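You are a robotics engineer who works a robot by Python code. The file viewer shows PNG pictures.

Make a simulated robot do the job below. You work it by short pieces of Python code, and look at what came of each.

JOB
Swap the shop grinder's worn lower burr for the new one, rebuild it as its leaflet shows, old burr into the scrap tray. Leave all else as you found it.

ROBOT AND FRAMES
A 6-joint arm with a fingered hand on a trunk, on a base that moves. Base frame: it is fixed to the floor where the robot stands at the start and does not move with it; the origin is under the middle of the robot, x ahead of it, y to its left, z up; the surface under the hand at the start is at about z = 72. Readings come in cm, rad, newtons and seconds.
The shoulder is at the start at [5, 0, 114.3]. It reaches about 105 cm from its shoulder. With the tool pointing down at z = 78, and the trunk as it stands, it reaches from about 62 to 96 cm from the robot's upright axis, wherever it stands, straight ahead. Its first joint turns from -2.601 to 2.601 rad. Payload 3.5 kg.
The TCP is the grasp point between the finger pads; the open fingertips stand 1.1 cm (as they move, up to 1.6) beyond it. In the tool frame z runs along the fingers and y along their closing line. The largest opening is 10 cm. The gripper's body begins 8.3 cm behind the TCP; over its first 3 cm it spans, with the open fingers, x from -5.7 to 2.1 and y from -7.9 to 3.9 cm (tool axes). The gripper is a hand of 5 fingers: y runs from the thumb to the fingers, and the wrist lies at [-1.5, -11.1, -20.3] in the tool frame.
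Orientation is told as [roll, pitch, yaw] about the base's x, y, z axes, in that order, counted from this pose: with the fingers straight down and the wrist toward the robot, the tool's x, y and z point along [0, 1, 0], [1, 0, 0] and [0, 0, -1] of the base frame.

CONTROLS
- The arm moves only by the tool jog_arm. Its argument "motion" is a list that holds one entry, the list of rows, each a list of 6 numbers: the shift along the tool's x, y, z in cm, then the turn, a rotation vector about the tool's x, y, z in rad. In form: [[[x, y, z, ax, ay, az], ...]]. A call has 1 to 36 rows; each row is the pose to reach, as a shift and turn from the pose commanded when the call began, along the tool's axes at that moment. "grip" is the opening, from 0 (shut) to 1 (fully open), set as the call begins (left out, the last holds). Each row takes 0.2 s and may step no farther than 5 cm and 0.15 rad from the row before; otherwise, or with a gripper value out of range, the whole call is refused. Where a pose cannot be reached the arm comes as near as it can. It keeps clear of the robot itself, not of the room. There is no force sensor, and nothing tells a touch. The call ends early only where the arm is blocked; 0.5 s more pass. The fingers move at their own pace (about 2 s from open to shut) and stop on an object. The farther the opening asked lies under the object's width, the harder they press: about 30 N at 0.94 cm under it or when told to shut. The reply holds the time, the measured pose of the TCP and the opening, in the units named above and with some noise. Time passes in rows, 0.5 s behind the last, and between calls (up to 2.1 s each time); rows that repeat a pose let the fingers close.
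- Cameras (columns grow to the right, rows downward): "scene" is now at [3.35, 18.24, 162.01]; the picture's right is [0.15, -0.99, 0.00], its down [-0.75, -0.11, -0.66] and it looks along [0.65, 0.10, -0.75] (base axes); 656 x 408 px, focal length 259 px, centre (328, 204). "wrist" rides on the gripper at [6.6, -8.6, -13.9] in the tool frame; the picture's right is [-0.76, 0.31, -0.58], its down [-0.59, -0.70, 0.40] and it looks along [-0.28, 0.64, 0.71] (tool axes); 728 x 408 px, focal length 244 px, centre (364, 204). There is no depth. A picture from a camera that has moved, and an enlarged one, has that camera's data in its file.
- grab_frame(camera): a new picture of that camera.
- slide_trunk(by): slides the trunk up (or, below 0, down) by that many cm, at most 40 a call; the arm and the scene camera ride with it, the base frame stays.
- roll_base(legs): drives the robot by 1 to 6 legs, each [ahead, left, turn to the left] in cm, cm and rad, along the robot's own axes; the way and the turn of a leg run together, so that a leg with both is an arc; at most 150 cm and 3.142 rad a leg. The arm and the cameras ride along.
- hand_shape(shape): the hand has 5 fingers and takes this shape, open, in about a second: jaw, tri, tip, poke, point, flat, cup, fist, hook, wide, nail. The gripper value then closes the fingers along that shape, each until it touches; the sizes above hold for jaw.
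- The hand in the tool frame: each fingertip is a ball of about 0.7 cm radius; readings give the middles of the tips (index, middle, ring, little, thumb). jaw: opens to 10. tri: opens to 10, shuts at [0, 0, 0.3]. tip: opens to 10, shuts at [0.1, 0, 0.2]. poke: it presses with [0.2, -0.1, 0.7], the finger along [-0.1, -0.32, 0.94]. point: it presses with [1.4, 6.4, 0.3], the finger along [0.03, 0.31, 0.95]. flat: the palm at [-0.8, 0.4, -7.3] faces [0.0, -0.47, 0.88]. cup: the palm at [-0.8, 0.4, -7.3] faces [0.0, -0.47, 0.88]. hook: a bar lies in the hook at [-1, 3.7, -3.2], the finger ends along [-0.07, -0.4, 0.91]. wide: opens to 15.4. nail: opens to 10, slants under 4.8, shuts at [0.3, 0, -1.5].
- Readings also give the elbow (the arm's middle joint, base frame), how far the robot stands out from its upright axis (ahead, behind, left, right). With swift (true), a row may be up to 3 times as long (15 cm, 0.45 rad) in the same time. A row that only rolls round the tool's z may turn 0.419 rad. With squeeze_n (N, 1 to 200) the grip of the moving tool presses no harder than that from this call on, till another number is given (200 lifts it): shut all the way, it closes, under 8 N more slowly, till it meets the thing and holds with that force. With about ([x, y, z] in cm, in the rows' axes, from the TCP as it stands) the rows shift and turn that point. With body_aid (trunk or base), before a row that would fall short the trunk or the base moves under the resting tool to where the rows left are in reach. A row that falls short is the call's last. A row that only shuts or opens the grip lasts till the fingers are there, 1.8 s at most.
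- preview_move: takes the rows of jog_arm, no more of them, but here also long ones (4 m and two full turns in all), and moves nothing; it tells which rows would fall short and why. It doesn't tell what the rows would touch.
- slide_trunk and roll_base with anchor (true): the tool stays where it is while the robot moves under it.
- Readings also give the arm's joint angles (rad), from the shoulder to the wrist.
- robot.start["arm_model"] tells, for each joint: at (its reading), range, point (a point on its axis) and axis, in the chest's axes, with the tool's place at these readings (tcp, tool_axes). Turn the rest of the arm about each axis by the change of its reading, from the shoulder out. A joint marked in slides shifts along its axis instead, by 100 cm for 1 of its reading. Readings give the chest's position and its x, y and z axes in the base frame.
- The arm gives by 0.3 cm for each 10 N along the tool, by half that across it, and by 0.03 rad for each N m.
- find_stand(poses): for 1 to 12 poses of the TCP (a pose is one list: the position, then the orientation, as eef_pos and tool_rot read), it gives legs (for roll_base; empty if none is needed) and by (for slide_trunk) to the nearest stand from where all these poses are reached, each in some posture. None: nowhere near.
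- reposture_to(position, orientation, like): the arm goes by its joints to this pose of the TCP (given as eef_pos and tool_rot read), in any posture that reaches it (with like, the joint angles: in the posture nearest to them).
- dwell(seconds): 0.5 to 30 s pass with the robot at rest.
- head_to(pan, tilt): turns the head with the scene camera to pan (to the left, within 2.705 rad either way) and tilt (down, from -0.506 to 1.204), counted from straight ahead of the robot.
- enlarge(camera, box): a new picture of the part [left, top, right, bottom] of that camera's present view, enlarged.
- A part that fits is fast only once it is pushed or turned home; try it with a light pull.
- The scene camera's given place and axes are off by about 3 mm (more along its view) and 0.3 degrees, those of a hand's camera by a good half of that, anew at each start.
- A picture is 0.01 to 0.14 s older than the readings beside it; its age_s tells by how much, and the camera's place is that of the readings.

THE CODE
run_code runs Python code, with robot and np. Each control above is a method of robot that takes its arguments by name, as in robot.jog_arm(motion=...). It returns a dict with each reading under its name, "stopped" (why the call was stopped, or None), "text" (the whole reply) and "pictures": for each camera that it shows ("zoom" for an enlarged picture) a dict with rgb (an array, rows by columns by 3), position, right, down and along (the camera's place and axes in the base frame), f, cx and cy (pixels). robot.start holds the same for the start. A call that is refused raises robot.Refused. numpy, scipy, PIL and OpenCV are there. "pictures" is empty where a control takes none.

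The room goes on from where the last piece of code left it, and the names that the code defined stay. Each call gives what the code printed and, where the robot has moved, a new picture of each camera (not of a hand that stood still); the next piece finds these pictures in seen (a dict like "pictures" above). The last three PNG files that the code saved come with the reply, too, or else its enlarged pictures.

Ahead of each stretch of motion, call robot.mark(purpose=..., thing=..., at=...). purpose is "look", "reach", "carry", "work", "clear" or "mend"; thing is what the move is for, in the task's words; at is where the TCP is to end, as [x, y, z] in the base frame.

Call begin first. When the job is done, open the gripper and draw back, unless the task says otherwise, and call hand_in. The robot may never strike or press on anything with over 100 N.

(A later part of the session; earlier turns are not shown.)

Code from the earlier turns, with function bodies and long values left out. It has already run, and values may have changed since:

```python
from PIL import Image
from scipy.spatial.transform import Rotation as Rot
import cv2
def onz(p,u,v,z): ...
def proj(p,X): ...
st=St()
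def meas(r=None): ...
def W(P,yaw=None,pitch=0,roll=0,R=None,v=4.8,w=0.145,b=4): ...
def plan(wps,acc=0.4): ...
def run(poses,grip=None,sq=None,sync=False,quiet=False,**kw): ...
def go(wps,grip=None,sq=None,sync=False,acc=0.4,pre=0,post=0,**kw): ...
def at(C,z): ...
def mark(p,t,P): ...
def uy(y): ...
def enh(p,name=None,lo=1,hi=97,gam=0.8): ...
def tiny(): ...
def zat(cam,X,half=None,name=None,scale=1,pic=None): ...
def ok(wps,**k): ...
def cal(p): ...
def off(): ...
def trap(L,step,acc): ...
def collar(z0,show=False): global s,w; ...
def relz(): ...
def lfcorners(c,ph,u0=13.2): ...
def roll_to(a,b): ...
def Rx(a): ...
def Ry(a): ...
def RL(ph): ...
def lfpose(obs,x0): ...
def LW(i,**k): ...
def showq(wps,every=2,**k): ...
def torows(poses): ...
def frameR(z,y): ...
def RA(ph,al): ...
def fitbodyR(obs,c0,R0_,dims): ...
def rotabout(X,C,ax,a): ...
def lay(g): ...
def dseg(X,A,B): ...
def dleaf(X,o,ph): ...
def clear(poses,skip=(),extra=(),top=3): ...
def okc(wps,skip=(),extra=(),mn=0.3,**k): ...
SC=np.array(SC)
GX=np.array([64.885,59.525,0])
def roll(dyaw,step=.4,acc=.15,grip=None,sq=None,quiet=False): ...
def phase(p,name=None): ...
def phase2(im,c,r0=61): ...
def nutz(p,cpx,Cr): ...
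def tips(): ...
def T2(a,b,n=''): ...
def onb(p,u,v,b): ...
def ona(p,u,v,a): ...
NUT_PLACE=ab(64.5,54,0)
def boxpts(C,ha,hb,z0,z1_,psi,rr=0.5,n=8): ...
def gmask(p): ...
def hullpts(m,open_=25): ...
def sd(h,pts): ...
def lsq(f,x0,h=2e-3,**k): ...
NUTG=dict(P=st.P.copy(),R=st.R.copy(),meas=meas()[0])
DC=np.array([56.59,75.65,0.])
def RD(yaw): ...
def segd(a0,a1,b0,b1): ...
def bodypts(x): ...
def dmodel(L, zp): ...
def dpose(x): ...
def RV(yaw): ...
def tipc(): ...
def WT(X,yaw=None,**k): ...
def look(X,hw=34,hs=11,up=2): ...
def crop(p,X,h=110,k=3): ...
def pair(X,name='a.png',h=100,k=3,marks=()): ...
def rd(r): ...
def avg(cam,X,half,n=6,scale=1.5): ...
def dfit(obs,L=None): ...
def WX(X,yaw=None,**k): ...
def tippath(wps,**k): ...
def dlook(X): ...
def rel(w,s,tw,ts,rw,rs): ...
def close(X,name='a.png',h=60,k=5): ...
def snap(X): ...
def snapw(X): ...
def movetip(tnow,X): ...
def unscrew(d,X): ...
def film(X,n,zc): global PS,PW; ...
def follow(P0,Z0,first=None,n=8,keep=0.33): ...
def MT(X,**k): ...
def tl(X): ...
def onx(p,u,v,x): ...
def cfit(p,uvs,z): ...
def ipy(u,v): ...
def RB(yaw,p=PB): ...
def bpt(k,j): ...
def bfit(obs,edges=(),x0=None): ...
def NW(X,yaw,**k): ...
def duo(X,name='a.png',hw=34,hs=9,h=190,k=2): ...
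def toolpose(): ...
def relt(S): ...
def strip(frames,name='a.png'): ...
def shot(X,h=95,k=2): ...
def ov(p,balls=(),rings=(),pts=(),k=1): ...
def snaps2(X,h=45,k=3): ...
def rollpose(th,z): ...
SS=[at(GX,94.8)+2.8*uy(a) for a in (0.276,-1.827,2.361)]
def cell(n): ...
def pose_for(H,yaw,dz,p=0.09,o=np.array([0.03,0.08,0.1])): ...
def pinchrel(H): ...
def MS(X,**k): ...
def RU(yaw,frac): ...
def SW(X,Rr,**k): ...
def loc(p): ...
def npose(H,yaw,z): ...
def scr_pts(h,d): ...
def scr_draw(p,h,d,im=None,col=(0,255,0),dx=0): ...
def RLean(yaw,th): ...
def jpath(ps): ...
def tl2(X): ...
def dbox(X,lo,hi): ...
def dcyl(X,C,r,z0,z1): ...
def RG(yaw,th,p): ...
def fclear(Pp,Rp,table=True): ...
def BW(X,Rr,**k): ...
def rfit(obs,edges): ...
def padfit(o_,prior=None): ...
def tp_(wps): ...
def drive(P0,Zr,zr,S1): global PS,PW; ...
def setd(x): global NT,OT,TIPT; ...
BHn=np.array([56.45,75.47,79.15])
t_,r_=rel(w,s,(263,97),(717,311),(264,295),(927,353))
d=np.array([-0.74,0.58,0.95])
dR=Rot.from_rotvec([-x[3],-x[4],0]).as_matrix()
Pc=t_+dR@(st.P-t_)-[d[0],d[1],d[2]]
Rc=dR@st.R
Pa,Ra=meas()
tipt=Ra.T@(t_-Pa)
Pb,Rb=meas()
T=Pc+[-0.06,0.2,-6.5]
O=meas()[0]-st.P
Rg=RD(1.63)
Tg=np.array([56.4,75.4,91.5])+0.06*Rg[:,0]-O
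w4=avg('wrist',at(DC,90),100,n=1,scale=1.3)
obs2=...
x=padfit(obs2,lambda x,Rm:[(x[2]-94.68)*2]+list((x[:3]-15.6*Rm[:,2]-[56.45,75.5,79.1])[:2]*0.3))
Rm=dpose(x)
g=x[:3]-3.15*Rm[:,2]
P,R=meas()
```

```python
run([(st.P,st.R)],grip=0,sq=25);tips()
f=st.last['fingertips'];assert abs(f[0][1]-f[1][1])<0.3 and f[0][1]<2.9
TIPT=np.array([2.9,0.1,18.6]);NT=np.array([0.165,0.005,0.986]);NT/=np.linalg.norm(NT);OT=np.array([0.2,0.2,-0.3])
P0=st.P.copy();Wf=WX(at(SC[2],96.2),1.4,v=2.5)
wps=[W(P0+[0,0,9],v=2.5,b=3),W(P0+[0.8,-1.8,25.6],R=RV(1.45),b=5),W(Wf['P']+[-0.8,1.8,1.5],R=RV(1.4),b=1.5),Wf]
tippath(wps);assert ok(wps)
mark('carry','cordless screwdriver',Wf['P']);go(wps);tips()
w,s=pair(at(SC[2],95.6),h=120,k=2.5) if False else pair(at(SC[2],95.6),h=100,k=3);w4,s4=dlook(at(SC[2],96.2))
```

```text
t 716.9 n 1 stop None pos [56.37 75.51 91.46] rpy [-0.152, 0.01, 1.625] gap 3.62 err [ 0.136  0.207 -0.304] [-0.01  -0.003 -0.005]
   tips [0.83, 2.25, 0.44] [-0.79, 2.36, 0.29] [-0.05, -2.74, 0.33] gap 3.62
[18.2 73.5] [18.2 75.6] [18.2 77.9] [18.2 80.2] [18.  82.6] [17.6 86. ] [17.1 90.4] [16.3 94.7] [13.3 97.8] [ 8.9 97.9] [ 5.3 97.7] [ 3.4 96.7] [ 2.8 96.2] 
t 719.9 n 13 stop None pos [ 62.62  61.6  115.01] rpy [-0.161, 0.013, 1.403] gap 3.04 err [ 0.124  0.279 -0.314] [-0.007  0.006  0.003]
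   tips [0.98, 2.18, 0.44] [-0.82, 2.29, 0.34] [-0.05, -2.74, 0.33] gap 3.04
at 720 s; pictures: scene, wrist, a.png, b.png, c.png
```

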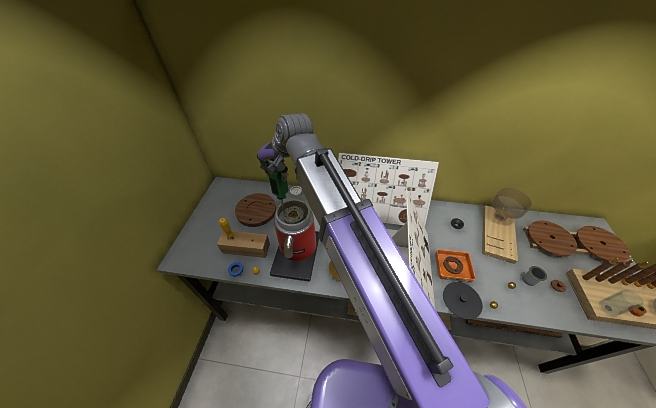

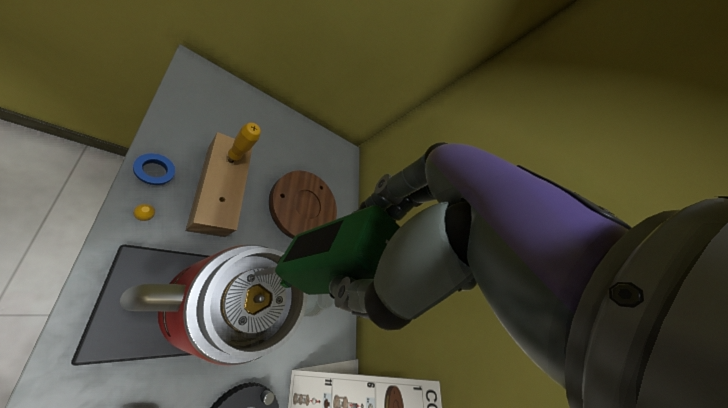

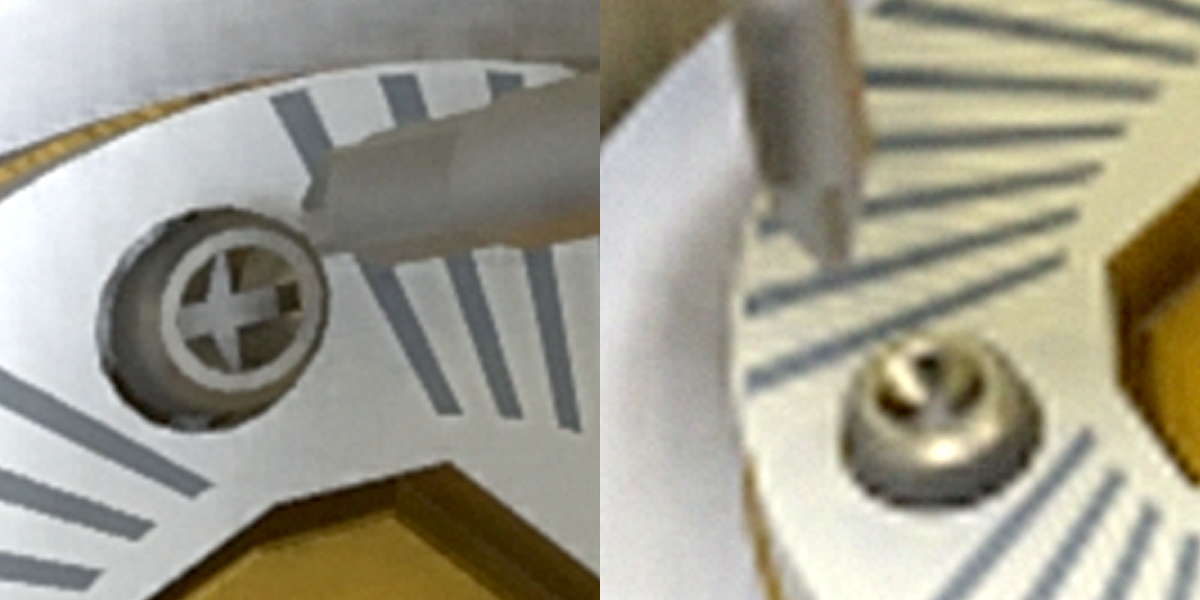

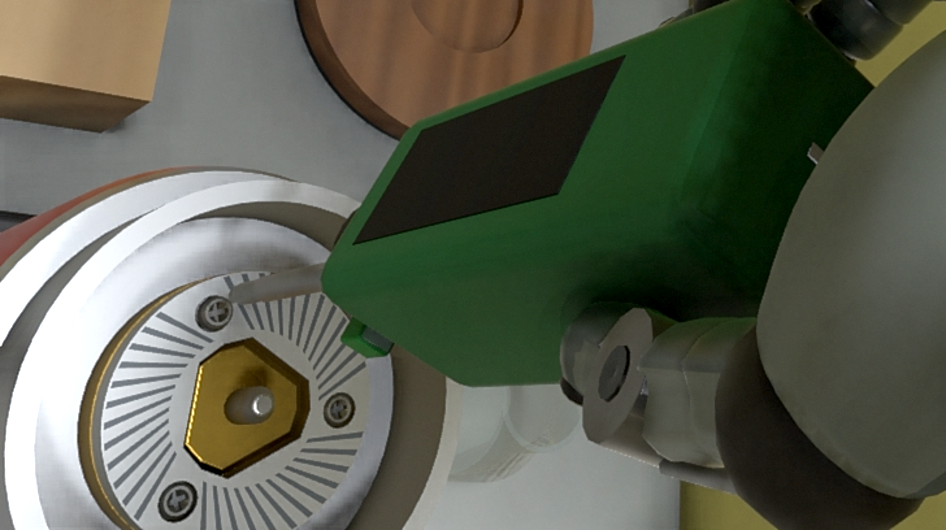

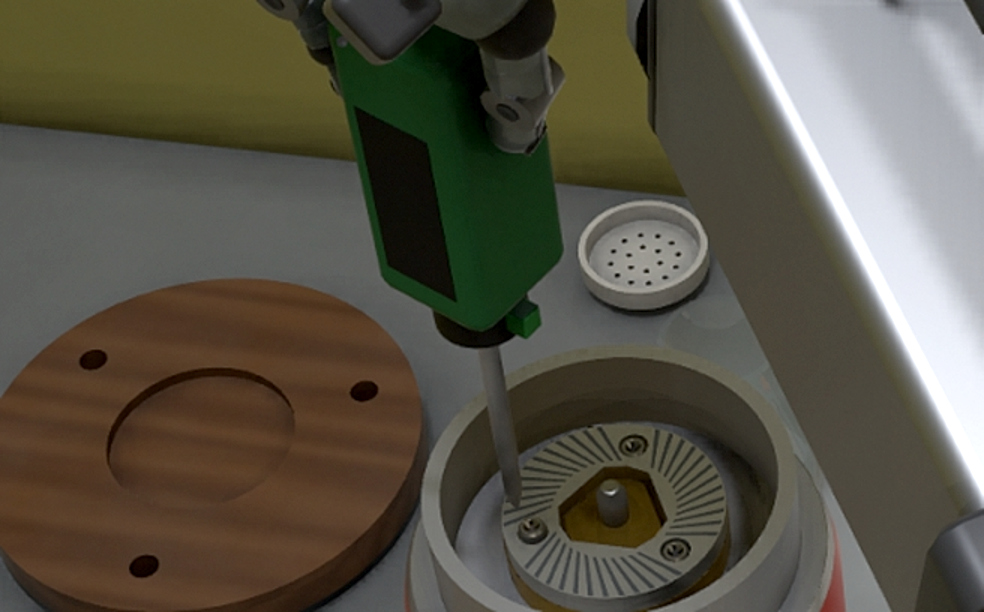

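```python
t_,r_=rel(w,s,(310,220),(835,268),(240,309),(930,385))
x=dfit([(w4,'bf',(353,245)),(w4,'bb',(421,131)),(w4,'tb',(627,55)),(w4,'tf',(559,194)),(w,'tip',(310,220)),(s4,'bf',(457,303)),(s4,'bb',(389,264)),(s4,'tb',(355,106)),(s4,'tf',(426,142)),(s,'tip',(835,268))])
d=t_-r_;dR=Rot.from_rotvec([-x[3],-x[4],0]).as_matrix() if np.hypot(x[3],x[4])>0.012 else np.eye(3)
assert np.linalg.norm(d[:2])<1 and 0.7<d[2]<1.6
T=t_+dR@(st.P-t_)-[d[0]-0.03,d[1]+0.03,d[2]-0.28]
mark('reach','burr screw',T)
Pa,Ra=meas();tipt=Ra.T@(t_-Pa)
run([(0.25*st.P+0.75*T+[0,0,0.1],dR@st.R),(T,dR@st.R)]);tips()
Pb,Rb=meas();print('predicted tip-ring',Pb+Rb@tipt-r_)
w,s=pair(at(SC[2],95.15),h=75,k=4)
```

```text
tip [62.67 61.71 96.02] ab [76.87 42.75 96.02] [0.02 0.02]
ring [62.9  61.47 94.94] ab [77.02 42.45 94.94] [0.04 0.04]
tip-ring [-0.23   0.244  1.078]
    [array([-0.17,  0.27,  0.93]), array([-0.22,  0.23,  1.08]), array([-0.27,  0.2 ,  1.23])]
    [array([-0.14,  0.33,  0.93]), array([-0.24,  0.25,  1.08]), array([-0.34,  0.17,  1.23])]
[ 62.477  61.27  118.178   0.019  -0.007   1.409] res 0.05 top in tool [-0.422 -0.391 -3.136] down in tool [0.157 0.033 0.987] e1 in tool [ 0.001  0.999 -0.033] tip [62.624 61.684 96.103]
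t 720.6 n 2 stop None pos [ 63.08  61.7  114.27] rpy [-0.162, 0.029, 1.399] gap 3.04 err [ 0.196  0.29  -0.26 ] [-0.004  0.001 -0.001]
   tips [0.98, 2.18, 0.44] [-0.82, 2.29, 0.34] [-0.05, -2.74, 0.33] gap 3.04
predicted tip-ring [0.197 0.041 0.339]
at 721 s; pictures: scene, wrist, a.png
```

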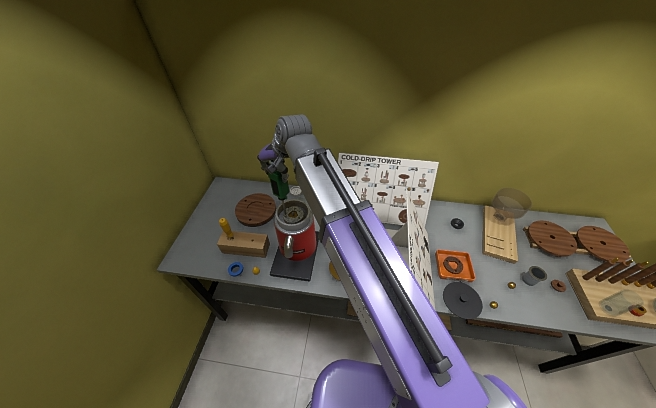

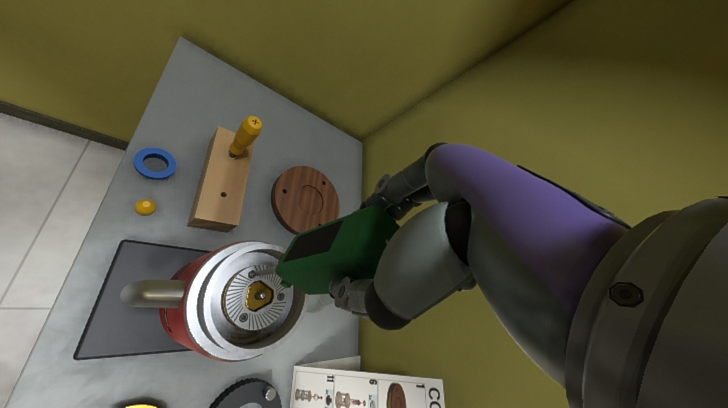

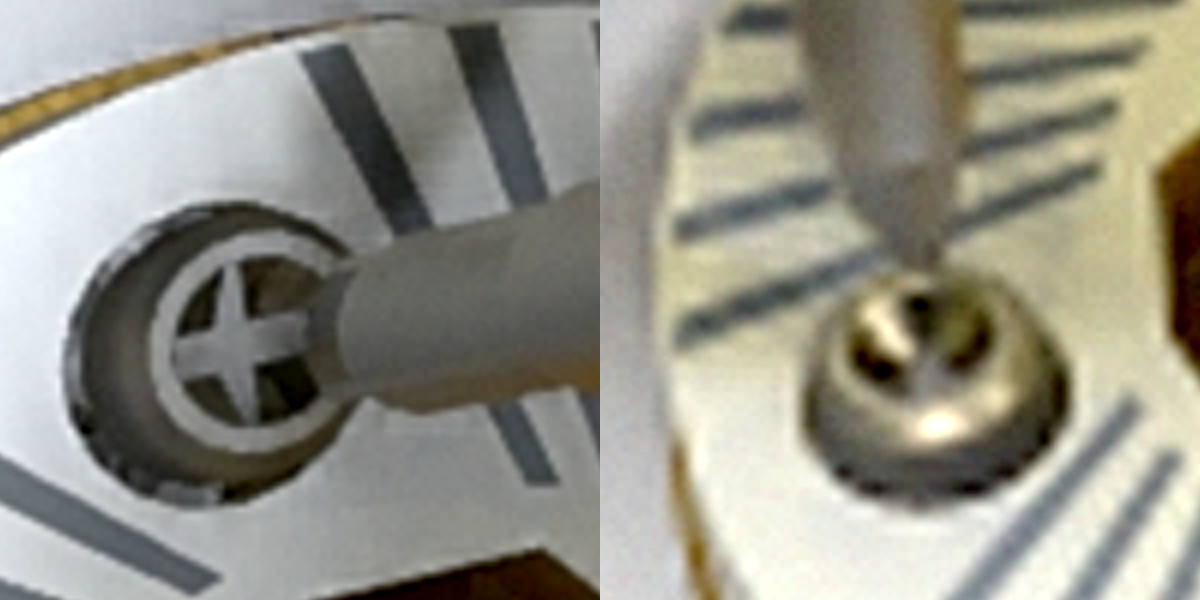

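```python
t_,r2=rel(w,s,(316,333),(925,266),(260,341),(920,333))
for dz in (.25,.35,.45): print(dz,[np.round(onz(p,*a,r_[2]+dz)-onz(p,*b,r_[2]),2) for p,a,b in ((w,(316,333),(260,341)),(s,(925,266),(920,333)))])
tiny()
```

```text
tip [62.9  61.35 95.43] ab [77.   42.34 95.43] [0.01 0.01]
ring [62.81 61.34 95.15] ab [76.91 42.35 95.15] [0.02 0.02]
tip-ring [0.09  0.017 0.28 ]
    [array([0.12, 0.06, 0.13]), array([0.07, 0.03, 0.28]), array([0.03, 0.  , 0.43])]
    [array([0.2 , 0.08, 0.13]), array([0.11, 0.  , 0.28]), array([ 0.01, -0.08,  0.43])]
0.25 [array([0.09, 0.04, 0.25]), array([0.13, 0.02, 0.25])]
0.35 [array([0.05, 0.02, 0.35]), array([ 0.06, -0.03,  0.35])]
0.45 [array([ 0.02, -0.  ,  0.45]), array([-0.  , -0.09,  0.45])]
at 721 s; pictures: t.png
```

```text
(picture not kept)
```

```python
d=np.array([0.08,0.02,0.3]);e1=uy(1.4)
P0=st.P-np.array([d[0],d[1],0]);Zr=st.P[2]-d[2];zr=meas()[0][2]-d[2];print('level with ring: cmd',Zr,'meas',zr)
S1=at(SC[2],94.9)
mark('work','burr screw',at(P0,Zr-1.3))
PS=robot.grab_frame(camera='scene')['pictures']['scene'];PW=robot.grab_frame(camera='wrist')['pictures']['wrist'];fr=[snaps2(S1)]
r=run([(at(P0,Zr+z)-k*e1,st.R) for z,k in ((.12,0.03),(-.1,0.05),(-.3,0.06),(-.5,0.09),(-.68,.13),(-.8,.16))],quiet=True);rd(r);print('   down',r['eef_pos'][2]-zr,'cmd',st.P)
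PW=robot.grab_frame(camera='wrist')['pictures']['wrist'];fr.append(snaps2(S1));strip(fr)
```

```text
level with ring: cmd 114.23018610944698 meas 113.97
722.3 [62.97, 61.46, 113.51] [-0.166, 0.024, 1.4] 3.05 [0.98, 2.18, 0.44] [-0.82, 2.29, 0.34] [-0.05, -2.74, 0.33]
   down -0.45999999999999375 cmd [ 62.777  61.232 113.43 ]
at 723 s; pictures: scene, wrist, a.png
```

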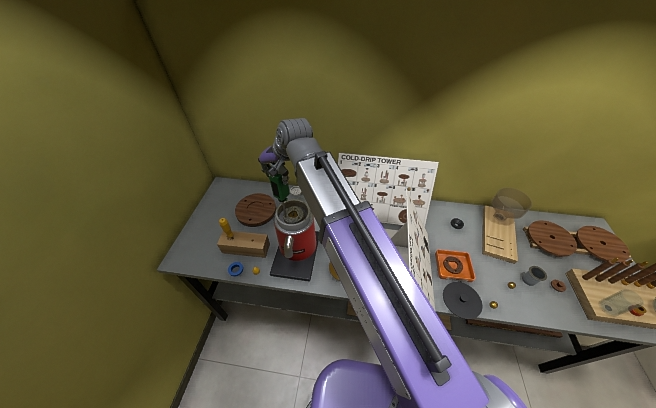

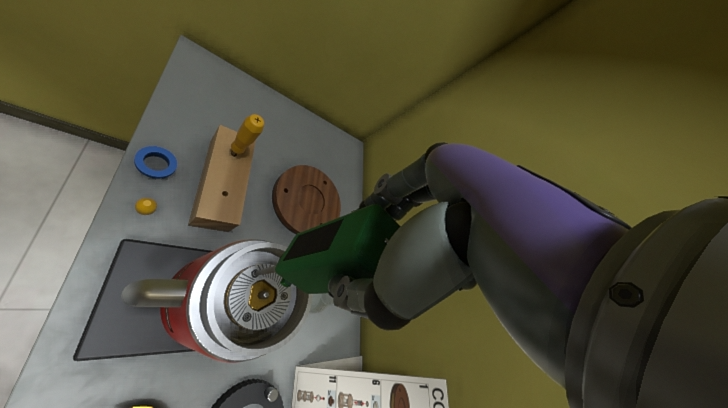

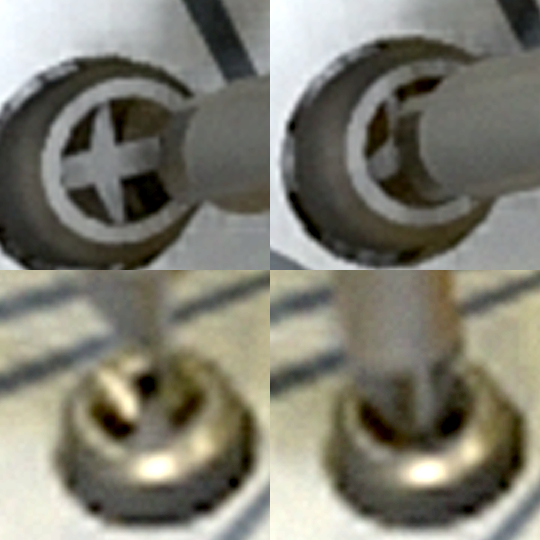

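```python
Pq=at(st.P,0)-0.03*e1
zsq=list(np.r_[-0.98,np.linspace(-1.08,-1.42,16)])
r=run([(at(Pq,Zr+z),st.R) for z in zsq],quiet=True);rd(r);print('   down',r['eef_pos'][2]-zr,'cmd',st.P);fr=[fr[-1],snaps2(S1)]
for i in range(3):
    if r['fingertips'][4][0]<-0.4 or r['tool_rot'][2]>1.408: break
    r=run([(at(Pq,min(st.P[2],r['eef_pos'][2]-0.32)),st.R)]*2,quiet=True);rd(r);fr.append(snaps2(S1))
strip(fr)
```

```text
728.8 [62.72, 61.54, 113.16] [-0.166, 0.024, 1.4] 3.13 [0.98, 2.18, 0.44] [-0.92, 2.22, 0.26] [-0.15, -2.86, 0.26]
   down -0.8100000000000023 cmd [ 62.772  61.203 112.81 ]
729.8 [62.73, 61.52, 113.13] [-0.164, 0.025, 1.404] 3.12 [0.78, 2.11, 0.43] [-0.85, 2.26, 0.32] [-0.08, -2.94, 0.35]
731.0 [62.74, 61.52, 113.15] [-0.163, 0.026, 1.408] 3.04 [0.78, 2.11, 0.43] [-0.82, 2.16, 0.25] [0.02, -2.86, 0.29]
731.7 [62.9, 61.43, 113.01] [-0.163, 0.026, 1.408] 3.06 [0.78, 2.11, 0.43] [-0.82, 2.16, 0.25] [0.15, -2.87, 0.34]
at 732 s; pictures: scene, wrist, a.png
```

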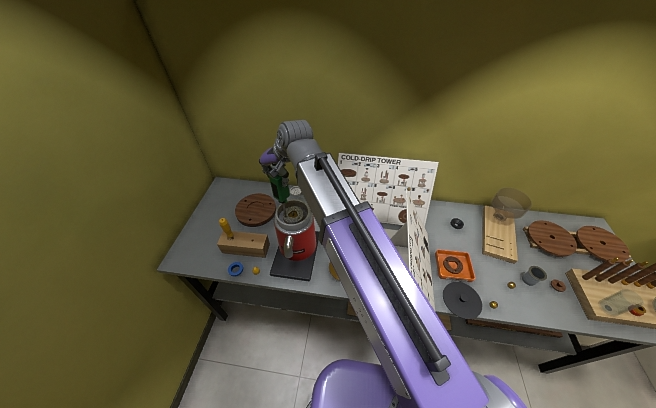

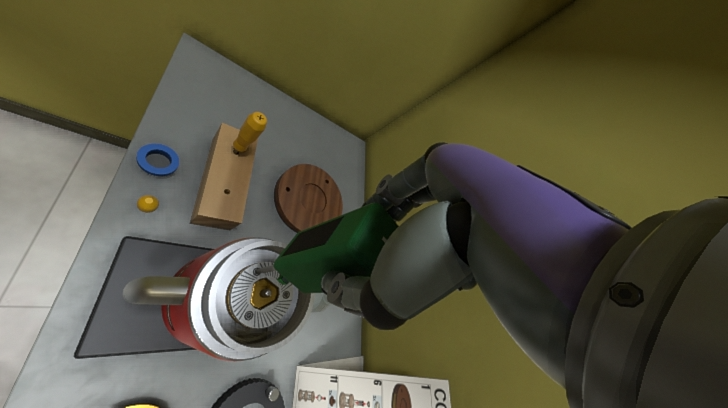

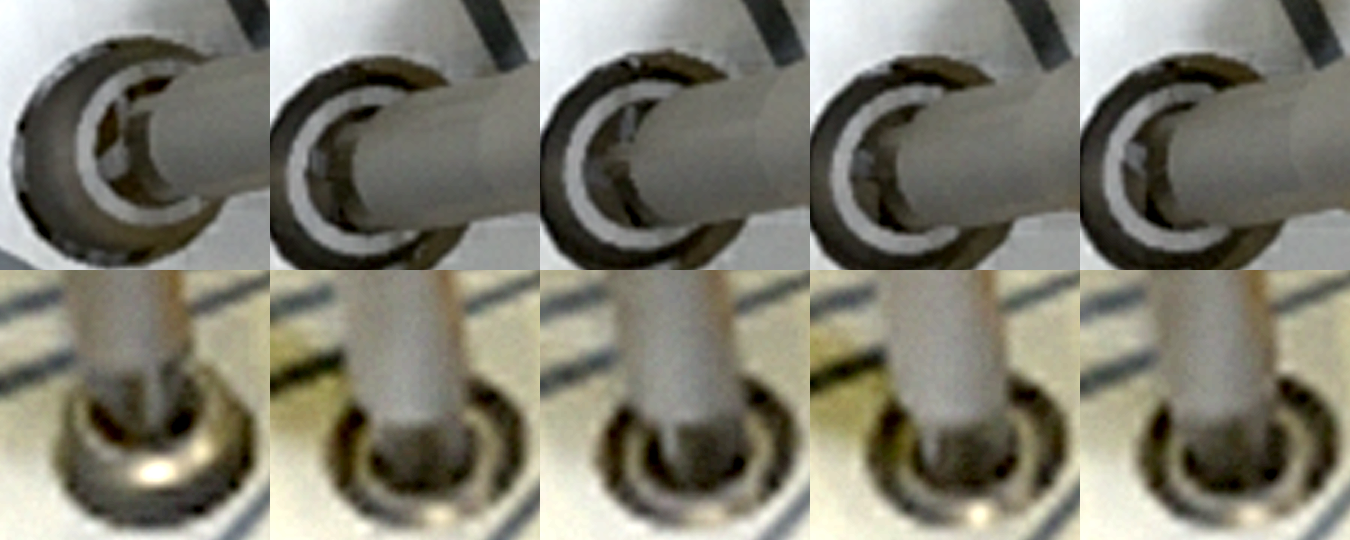

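```python
P,R=meas();tipn=np.array([62.85,61.38,94.15]);TIPT=R.T@(tipn-P);NT=st.R.T@np.array([0,0,-1.]);OT=np.array([0.15,0.2,-0.28]);print(TIPT,NT)
wps=[W(st.P+[0,0,3.9],v=1.6,b=1.2),WX(at(tipn+0.62*(BHn-tipn),98.0),1.0,b=4),WX(at(BHn,90),0.55,b=5),WX(at(BHn,80.3),0.33,v=3.5)]
tippath(wps);assert ok(wps);clear(plan(wps),skip=('green',))
mark('carry','cordless screwdriver',wps[-1]['P']-[0,0,7.6])
go(wps);tips()
w=crop(avg('wrist',at(BHn,79.6),34,n=2),at(BHn,79.6),100,3);enh(w,'a.png',hi=99.5)
w4=cal(zat('wrist',at(BHn,92),half=60,scale=1.3));enh(w4,'b.png')
sA=avg('scene',at(GX,94.8),11,n=8,scale=1.5);enh(sA,'c.png',hi=99.7)
```

```text
[ 3.1    0.433 18.599] [0.162 0.025 0.987]
[ 2.7 94.6] [ 2.7 96.1] [ 3.2 97.5] [ 5.1 97.7] [ 8.2 97.8] [11.3 97.6] [13.7 96. ] [15.5 93.5] [17.2 90.6] [17.9 87.3] [18.  83.9] [18.  81.2] [18.  80.3] 
clear: [(('tips', 'yellow'), 9.5, 13), (('tips', 'body'), 10.5, 13), (('little', 'body'), 12.6, 13)]
t 735.6 n 13 stop None pos [56.45 75.44 99.  ] rpy [-0.172, 0.027, 0.331] gap 2.95 err [ 0.103  0.209 -0.44 ] [-0.01  -0.001  0.001]
   tips [0.92, 2.19, 0.44] [-1.0, 2.39, 0.4] [-0.03, -2.84, 0.34] gap 2.95
at 736 s; pictures: scene, wrist, a.png, b.png, c.png
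```

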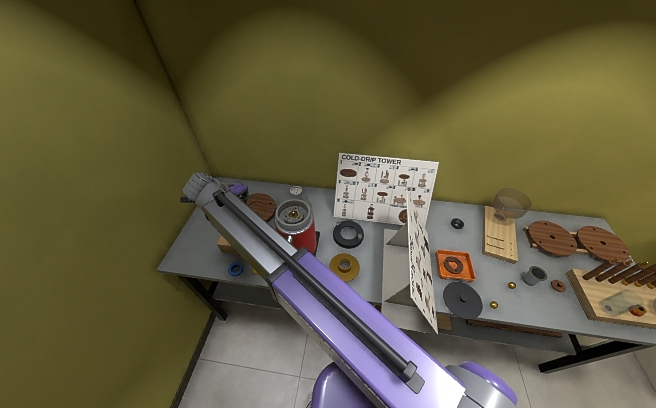

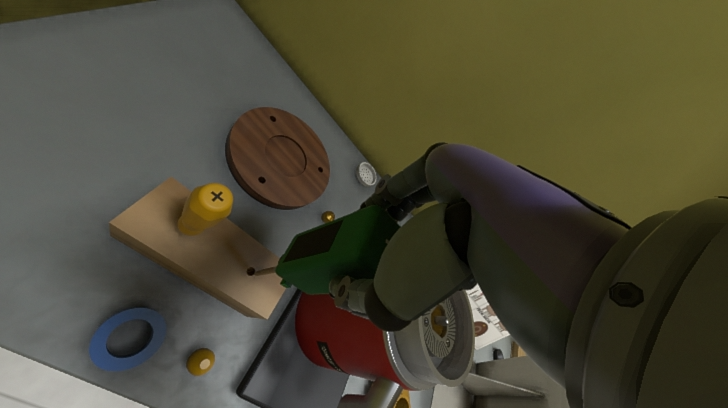

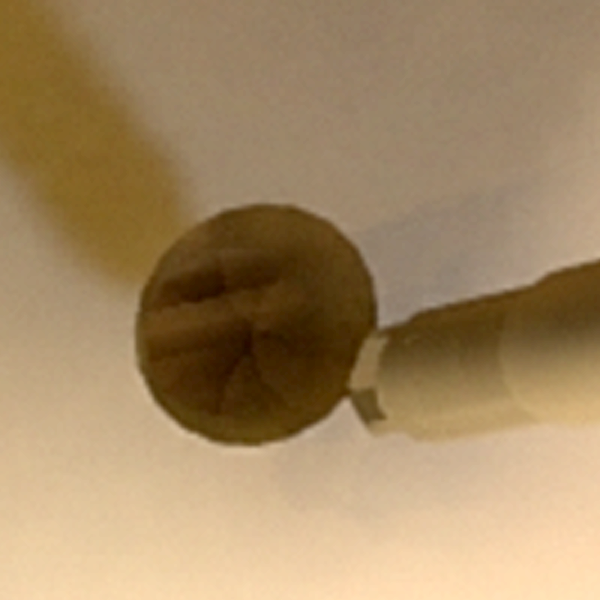

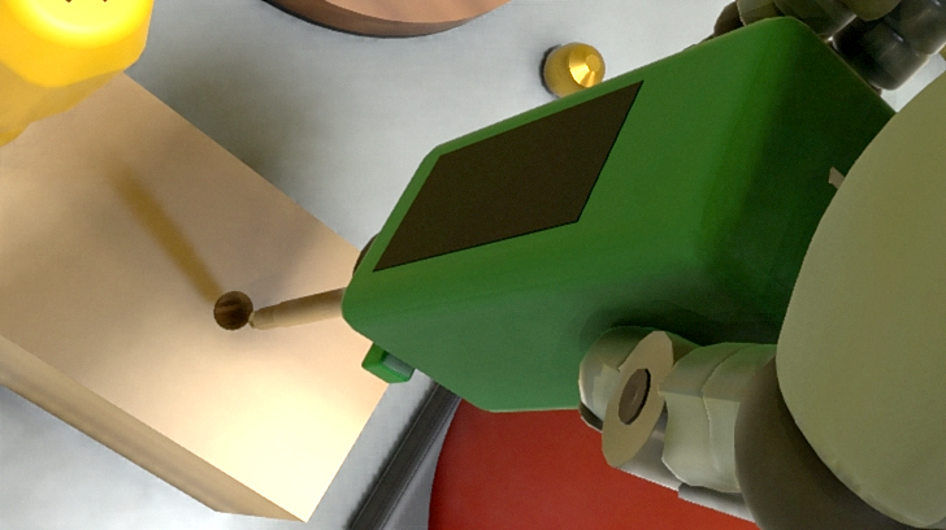

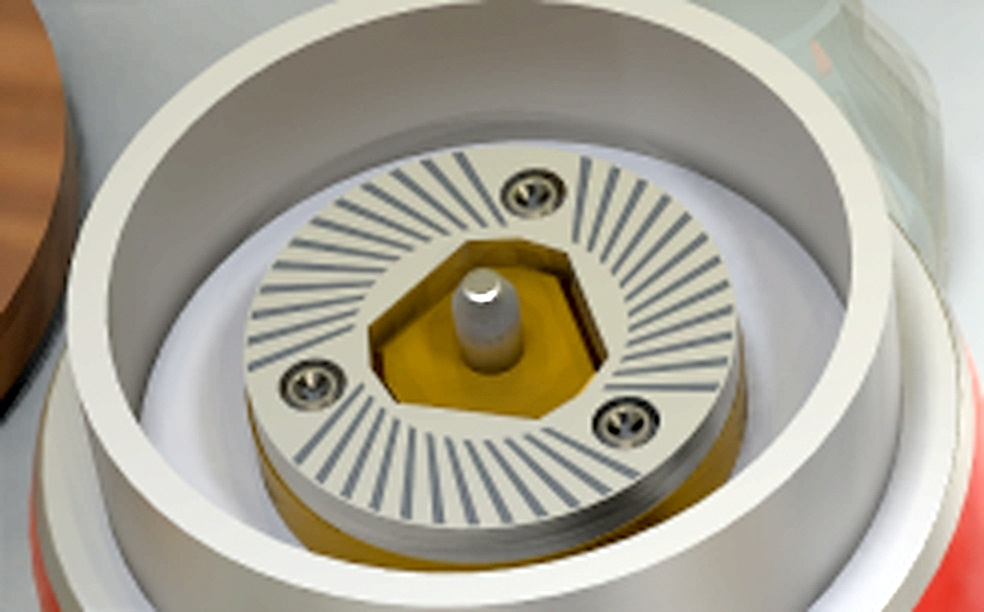

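```python
Image.fromarray(np.hstack([enh(crop(sA,X,45,4),hi=99.7)['rgb'] for X in SS])).save('b.png')
x=padfit([(w4,(-1.3,2.05,-9.45),(373,271)),(w4,(1.3,2.05,-9.45),(440,156)),(w4,(1.3,2.05,-3.05),(644,80)),(w4,(-1.3,2.05,-3.05),(579,220)),(w,(0,0,-22.08),(353,382))]);Rm=dpose(x);tip=x[:3]-22.08*Rm[:,2]
for zh in (79.0,79.15): print(onz(w,256,324,zh),[np.round(onz(w,353,382,zh+dz)-onz(w,256,324,zh),2) for dz in (0.8,1.0,1.2)])
P,R=meas();print(P+R@TIPT)
```

```text
[ 56.107  75.356 102.304  -0.01   -0.005   0.363] res 0.01 top in tool [-0.533 -0.441 -3.25 ] down in tool [0.16  0.028 0.987] e1 in tool [ 0.027  0.999 -0.033] tip [56.211 75.14  80.225]
[56.437 75.418 79.   ] [array([-0.08, -0.36,  0.8 ]), array([-0.14, -0.32,  1.  ]), array([-0.21, -0.28,  1.2 ])]
[56.388 75.443 79.15 ] [array([-0.08, -0.35,  0.8 ]), array([-0.14, -0.32,  1.  ]), array([-0.21, -0.28,  1.2 ])]
[56.42  75.294 80.14 ]
at 736 s; pictures: b.png
```

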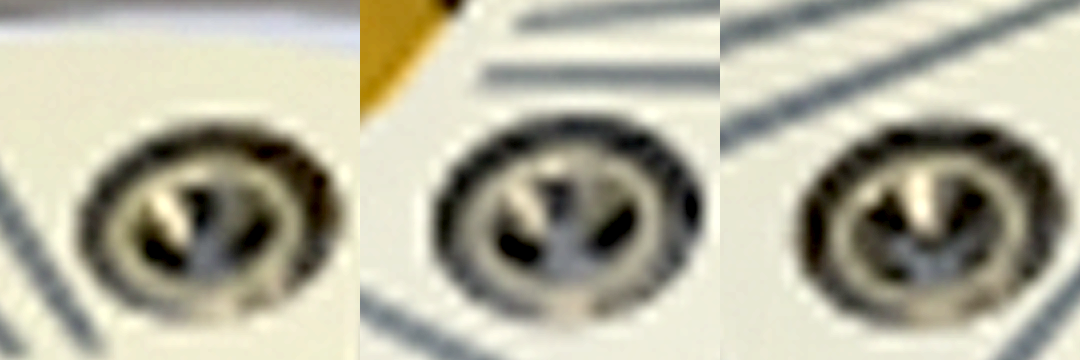

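```python
wA=avg('wrist',at(GX,94.5),60,n=6,scale=1.5);enh(wA,'a.png',hi=99.5)
sA=avg('scene',at(GX,94.8),11,n=24,scale=1.5)
def rect(p,X,half=0.8,n=400):
    g=np.linspace(-half,half,n);A=np.stack(np.meshgrid(g,g),-1)
    Pts=np.stack([X[0]-A[...,1],X[1]-A[...,0],np.full(A.shape[:2],X[2])],-1).reshape(-1,3)
    uv=np.array(proj(p,Pts)).reshape(n,n,2).astype(np.float32)
    return cv2.remap(p['rgb'],uv[...,0],uv[...,1],cv2.INTER_CUBIC)
ims=[rect(sA,at(X,94.56)) for X in SS]
Image.fromarray(np.hstack([enh(dict(rgb=i),hi=99.7)['rgb'] for i in ims])).save('b.png')
```

```text
at 736 s; pictures: a.png, b.png
```

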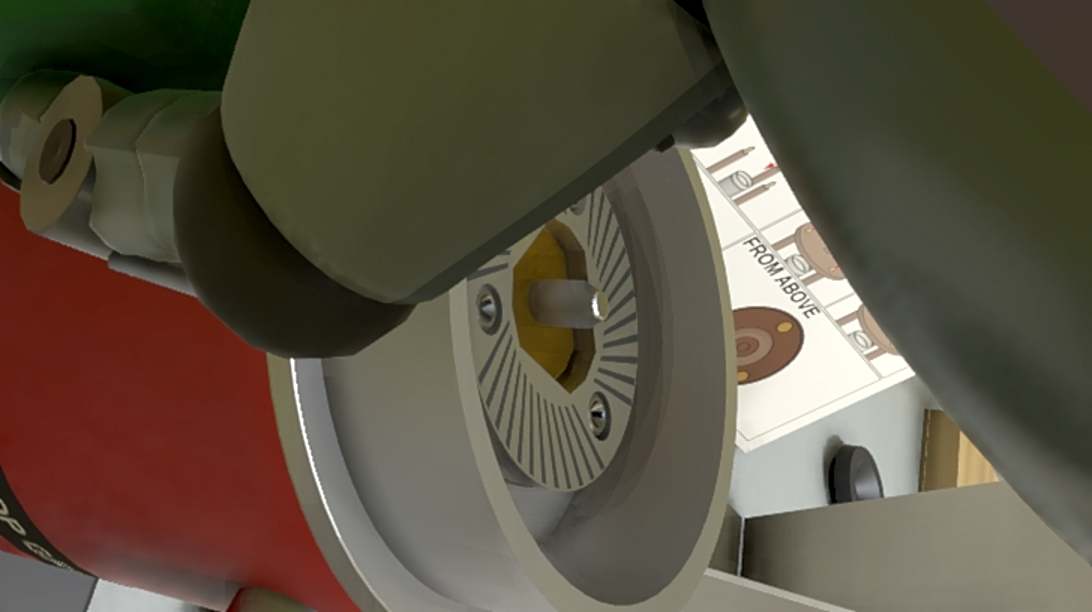

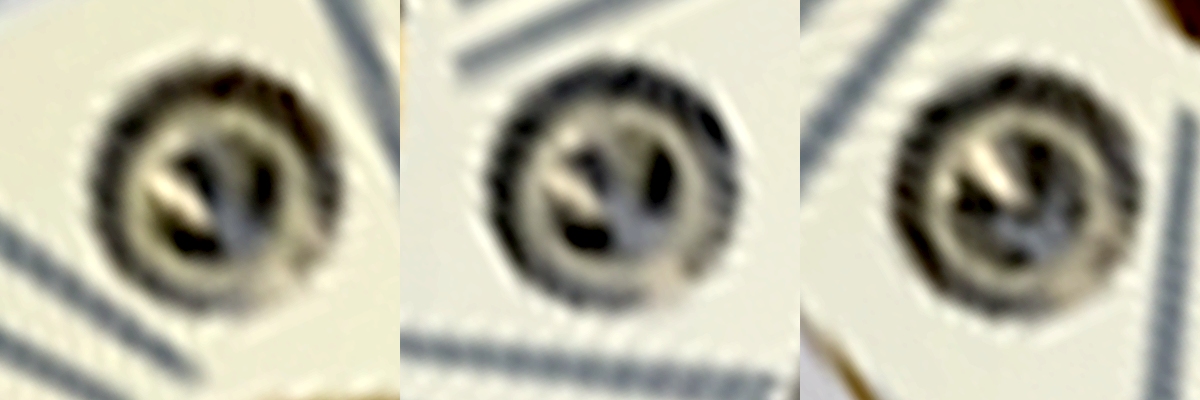

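```python
d=np.array([-0.16,-0.30,1.07]);Pc=st.P-d;Rc=st.R
mark('carry','cordless screwdriver',Pc-[0,0,6.5])
run([(Pc+[0,0,0.45],Rc),(Pc+[0,0,-0.6],Rc)]);tips()
w=crop(avg('wrist',at(BHn,79.2),34,n=1),at(BHn,79.2),100,3);enh(w,'a.png',hi=99.5)
print(NUT_PLACE,NUTG)
import re
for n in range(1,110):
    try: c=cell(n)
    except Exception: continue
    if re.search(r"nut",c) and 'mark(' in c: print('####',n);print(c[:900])
```

```text
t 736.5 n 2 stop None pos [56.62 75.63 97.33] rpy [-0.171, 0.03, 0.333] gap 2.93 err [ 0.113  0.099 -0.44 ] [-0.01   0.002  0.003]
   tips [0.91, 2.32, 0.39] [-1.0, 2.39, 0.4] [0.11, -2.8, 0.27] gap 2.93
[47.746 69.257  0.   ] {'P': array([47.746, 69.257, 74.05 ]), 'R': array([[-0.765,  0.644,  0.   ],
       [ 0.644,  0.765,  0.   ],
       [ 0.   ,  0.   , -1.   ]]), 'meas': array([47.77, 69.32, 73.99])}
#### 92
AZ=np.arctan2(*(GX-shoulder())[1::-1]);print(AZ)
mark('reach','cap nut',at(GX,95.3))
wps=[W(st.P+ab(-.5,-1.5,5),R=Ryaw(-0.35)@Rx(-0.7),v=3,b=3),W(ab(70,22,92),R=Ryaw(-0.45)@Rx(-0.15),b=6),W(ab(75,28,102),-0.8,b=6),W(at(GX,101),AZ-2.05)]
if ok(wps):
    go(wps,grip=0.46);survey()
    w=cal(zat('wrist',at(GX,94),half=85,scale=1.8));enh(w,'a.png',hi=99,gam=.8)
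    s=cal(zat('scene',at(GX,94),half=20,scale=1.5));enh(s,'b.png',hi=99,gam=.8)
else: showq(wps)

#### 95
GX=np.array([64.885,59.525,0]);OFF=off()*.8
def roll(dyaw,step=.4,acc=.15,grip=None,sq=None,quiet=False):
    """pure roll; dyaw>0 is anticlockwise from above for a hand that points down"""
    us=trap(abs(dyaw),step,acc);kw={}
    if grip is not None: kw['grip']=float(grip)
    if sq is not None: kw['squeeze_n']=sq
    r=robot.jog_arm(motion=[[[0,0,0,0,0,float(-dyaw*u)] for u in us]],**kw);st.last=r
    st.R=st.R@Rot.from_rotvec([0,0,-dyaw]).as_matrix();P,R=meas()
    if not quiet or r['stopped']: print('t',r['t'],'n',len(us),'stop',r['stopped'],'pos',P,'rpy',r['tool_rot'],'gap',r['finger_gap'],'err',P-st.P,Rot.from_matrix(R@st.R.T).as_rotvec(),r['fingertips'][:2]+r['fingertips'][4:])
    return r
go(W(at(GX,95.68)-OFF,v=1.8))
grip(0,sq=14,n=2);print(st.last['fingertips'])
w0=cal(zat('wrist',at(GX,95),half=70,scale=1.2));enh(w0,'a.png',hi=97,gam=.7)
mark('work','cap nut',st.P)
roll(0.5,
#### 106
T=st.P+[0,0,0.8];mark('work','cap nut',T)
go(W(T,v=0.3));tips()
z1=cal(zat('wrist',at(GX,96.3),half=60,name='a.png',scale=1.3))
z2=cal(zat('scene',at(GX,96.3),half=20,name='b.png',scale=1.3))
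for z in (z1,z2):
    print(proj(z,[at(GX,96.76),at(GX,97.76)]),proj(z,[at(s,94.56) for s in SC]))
at 737 s; pictures: scene, wrist, a.png
```

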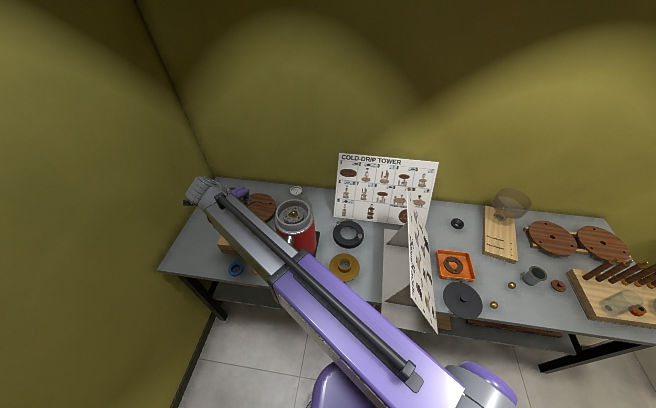

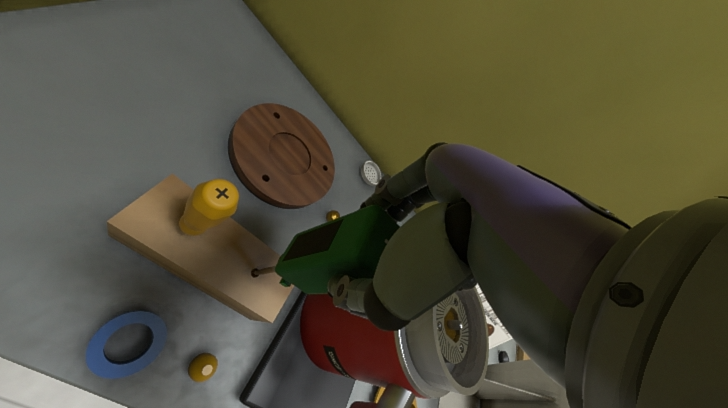

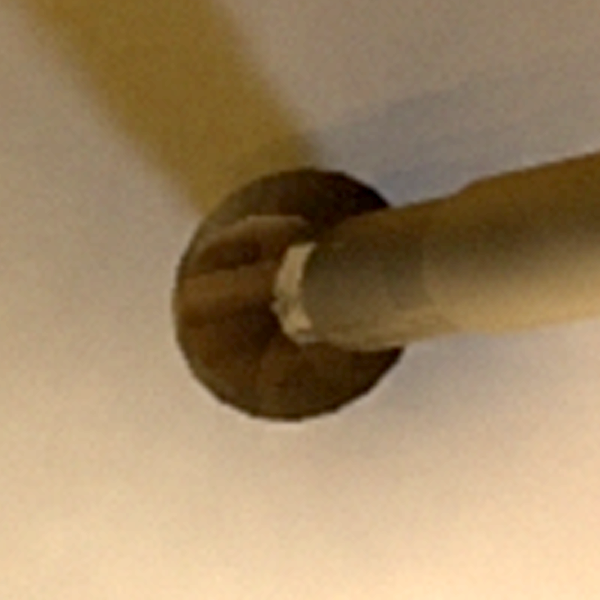

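```python
go([W(Pc+[0,0.05,-6.5],R=Rc,v=1.8)]);tips()
mark('clear','cordless screwdriver',st.P)
run([(st.P,st.R)],grip=0.62);tips()
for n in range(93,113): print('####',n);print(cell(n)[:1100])
```

```text
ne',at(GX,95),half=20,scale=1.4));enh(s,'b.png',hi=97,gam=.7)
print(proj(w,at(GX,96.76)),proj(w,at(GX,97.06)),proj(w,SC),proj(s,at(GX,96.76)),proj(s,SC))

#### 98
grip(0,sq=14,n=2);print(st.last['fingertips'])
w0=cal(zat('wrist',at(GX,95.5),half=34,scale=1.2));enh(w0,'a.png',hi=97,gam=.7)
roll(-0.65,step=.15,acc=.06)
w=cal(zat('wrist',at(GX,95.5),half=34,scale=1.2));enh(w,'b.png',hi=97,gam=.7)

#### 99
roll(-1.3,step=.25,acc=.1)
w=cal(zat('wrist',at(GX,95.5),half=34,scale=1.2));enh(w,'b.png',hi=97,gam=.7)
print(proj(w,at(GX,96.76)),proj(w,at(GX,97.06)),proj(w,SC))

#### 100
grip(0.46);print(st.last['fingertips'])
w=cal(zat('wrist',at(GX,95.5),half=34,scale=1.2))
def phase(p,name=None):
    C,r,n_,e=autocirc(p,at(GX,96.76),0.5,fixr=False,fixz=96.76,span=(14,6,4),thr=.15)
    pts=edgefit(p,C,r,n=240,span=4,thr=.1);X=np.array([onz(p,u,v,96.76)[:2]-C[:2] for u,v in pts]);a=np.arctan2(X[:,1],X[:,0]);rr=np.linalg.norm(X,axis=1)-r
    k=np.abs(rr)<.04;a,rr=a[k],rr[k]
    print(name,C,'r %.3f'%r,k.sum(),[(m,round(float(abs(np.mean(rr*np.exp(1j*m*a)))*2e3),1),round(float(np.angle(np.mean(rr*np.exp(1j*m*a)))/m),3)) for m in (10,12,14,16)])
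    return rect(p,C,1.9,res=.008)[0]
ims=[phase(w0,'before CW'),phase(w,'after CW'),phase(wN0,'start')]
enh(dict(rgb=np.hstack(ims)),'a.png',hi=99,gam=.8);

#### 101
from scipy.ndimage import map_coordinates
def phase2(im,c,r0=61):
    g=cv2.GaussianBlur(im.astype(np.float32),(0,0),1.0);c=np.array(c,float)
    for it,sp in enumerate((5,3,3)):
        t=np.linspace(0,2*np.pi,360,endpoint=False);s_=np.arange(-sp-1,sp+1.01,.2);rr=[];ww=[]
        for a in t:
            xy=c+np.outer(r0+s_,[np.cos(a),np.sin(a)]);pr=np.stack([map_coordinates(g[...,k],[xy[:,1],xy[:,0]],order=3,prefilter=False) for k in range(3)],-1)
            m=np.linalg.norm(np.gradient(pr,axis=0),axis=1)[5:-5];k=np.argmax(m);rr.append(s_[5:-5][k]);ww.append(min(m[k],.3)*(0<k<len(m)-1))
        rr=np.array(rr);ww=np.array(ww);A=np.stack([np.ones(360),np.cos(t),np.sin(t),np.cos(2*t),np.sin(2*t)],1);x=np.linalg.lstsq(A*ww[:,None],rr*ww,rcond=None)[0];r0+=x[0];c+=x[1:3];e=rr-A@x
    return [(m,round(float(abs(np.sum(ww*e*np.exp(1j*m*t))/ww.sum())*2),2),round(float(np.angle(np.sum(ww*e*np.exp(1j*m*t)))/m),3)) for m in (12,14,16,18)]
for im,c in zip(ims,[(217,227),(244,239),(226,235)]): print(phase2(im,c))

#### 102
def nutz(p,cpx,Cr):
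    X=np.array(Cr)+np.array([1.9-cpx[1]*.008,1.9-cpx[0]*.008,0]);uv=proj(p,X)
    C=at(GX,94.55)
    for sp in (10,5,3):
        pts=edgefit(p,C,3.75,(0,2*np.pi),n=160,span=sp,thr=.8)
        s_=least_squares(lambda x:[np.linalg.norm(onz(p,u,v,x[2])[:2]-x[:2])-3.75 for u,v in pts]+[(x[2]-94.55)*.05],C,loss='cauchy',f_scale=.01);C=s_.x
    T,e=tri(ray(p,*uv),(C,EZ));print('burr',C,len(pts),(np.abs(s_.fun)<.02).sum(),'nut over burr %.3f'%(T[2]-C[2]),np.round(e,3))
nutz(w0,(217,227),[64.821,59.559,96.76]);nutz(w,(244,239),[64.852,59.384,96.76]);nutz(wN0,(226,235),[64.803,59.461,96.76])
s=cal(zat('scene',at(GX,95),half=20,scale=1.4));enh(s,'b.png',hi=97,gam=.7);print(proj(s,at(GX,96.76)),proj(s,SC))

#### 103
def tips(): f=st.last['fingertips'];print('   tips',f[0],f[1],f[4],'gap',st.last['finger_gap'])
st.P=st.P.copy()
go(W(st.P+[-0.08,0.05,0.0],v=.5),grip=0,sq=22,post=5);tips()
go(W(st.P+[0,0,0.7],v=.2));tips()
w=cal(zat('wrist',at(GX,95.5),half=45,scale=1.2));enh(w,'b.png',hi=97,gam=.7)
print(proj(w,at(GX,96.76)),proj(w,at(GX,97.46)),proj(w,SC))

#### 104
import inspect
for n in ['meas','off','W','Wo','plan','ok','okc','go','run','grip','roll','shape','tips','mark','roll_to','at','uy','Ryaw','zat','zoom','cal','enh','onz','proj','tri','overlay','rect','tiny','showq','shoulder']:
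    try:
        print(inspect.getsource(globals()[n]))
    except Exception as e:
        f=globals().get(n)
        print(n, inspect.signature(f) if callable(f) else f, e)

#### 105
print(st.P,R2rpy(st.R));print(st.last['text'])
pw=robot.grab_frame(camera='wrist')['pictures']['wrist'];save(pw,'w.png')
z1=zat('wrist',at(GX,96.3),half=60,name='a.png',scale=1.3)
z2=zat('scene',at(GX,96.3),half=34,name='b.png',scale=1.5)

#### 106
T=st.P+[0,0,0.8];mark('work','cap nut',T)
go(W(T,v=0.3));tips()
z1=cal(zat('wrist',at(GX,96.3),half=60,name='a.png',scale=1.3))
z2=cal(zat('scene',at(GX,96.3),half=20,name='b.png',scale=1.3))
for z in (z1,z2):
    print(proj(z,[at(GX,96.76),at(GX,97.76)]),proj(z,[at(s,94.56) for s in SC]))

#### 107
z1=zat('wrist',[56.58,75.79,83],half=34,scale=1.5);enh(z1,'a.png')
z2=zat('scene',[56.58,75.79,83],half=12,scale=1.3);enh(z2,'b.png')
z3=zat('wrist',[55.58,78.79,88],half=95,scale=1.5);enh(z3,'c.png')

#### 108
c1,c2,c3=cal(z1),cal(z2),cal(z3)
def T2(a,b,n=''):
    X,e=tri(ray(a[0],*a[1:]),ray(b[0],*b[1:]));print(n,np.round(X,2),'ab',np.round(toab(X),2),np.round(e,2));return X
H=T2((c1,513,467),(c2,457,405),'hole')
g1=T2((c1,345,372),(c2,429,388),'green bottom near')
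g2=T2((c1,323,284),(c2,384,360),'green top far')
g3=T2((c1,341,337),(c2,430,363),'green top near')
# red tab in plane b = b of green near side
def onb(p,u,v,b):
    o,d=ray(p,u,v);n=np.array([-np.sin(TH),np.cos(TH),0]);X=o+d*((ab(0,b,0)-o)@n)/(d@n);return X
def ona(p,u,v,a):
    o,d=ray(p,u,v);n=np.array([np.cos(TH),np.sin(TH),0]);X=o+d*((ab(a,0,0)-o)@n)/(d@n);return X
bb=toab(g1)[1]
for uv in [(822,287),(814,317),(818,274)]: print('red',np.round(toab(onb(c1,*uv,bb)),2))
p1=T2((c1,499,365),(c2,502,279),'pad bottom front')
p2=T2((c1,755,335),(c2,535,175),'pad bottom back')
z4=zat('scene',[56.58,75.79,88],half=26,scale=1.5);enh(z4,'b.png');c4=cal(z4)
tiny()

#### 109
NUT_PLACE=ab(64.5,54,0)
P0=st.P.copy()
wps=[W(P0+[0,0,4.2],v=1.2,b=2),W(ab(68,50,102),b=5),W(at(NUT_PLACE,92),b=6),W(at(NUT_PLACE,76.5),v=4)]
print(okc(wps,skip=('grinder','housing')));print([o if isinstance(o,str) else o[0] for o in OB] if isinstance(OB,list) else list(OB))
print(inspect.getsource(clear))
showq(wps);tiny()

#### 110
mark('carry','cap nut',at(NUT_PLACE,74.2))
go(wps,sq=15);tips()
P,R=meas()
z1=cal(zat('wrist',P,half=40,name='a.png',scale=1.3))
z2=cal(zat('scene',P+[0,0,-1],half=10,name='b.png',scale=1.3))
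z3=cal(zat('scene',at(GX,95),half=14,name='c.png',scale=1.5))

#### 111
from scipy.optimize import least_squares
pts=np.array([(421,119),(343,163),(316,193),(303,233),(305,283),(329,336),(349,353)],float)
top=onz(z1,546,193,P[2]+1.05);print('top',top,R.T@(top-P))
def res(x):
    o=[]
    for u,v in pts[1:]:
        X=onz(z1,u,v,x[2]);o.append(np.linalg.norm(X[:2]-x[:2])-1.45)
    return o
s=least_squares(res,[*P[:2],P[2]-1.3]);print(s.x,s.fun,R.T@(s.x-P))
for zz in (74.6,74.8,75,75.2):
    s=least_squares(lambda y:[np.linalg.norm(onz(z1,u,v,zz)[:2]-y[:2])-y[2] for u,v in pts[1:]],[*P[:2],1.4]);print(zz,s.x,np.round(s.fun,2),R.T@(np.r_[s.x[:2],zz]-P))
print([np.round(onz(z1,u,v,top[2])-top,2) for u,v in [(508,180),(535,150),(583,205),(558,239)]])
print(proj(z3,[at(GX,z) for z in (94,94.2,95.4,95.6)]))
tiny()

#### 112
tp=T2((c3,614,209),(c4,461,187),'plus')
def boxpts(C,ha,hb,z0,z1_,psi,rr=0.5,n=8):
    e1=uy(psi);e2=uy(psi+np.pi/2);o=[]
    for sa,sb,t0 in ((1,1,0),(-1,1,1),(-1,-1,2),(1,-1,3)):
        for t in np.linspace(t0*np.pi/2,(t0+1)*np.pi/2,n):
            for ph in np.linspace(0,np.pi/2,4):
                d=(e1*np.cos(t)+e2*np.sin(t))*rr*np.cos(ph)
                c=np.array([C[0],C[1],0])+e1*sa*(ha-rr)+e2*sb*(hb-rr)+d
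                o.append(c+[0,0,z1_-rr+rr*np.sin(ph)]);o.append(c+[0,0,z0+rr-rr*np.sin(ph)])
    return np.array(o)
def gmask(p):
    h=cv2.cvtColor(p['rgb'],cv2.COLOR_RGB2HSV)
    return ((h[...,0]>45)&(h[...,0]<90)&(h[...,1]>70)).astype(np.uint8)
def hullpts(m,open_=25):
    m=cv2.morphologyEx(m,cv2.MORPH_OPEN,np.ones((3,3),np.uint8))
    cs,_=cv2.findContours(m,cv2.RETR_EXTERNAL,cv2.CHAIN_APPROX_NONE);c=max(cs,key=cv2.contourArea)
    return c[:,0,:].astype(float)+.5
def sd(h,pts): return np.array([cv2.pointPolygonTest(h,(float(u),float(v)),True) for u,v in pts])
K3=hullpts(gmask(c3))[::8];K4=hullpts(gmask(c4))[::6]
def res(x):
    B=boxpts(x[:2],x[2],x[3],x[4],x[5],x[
at 740 s; pictures: scene, wrist
```

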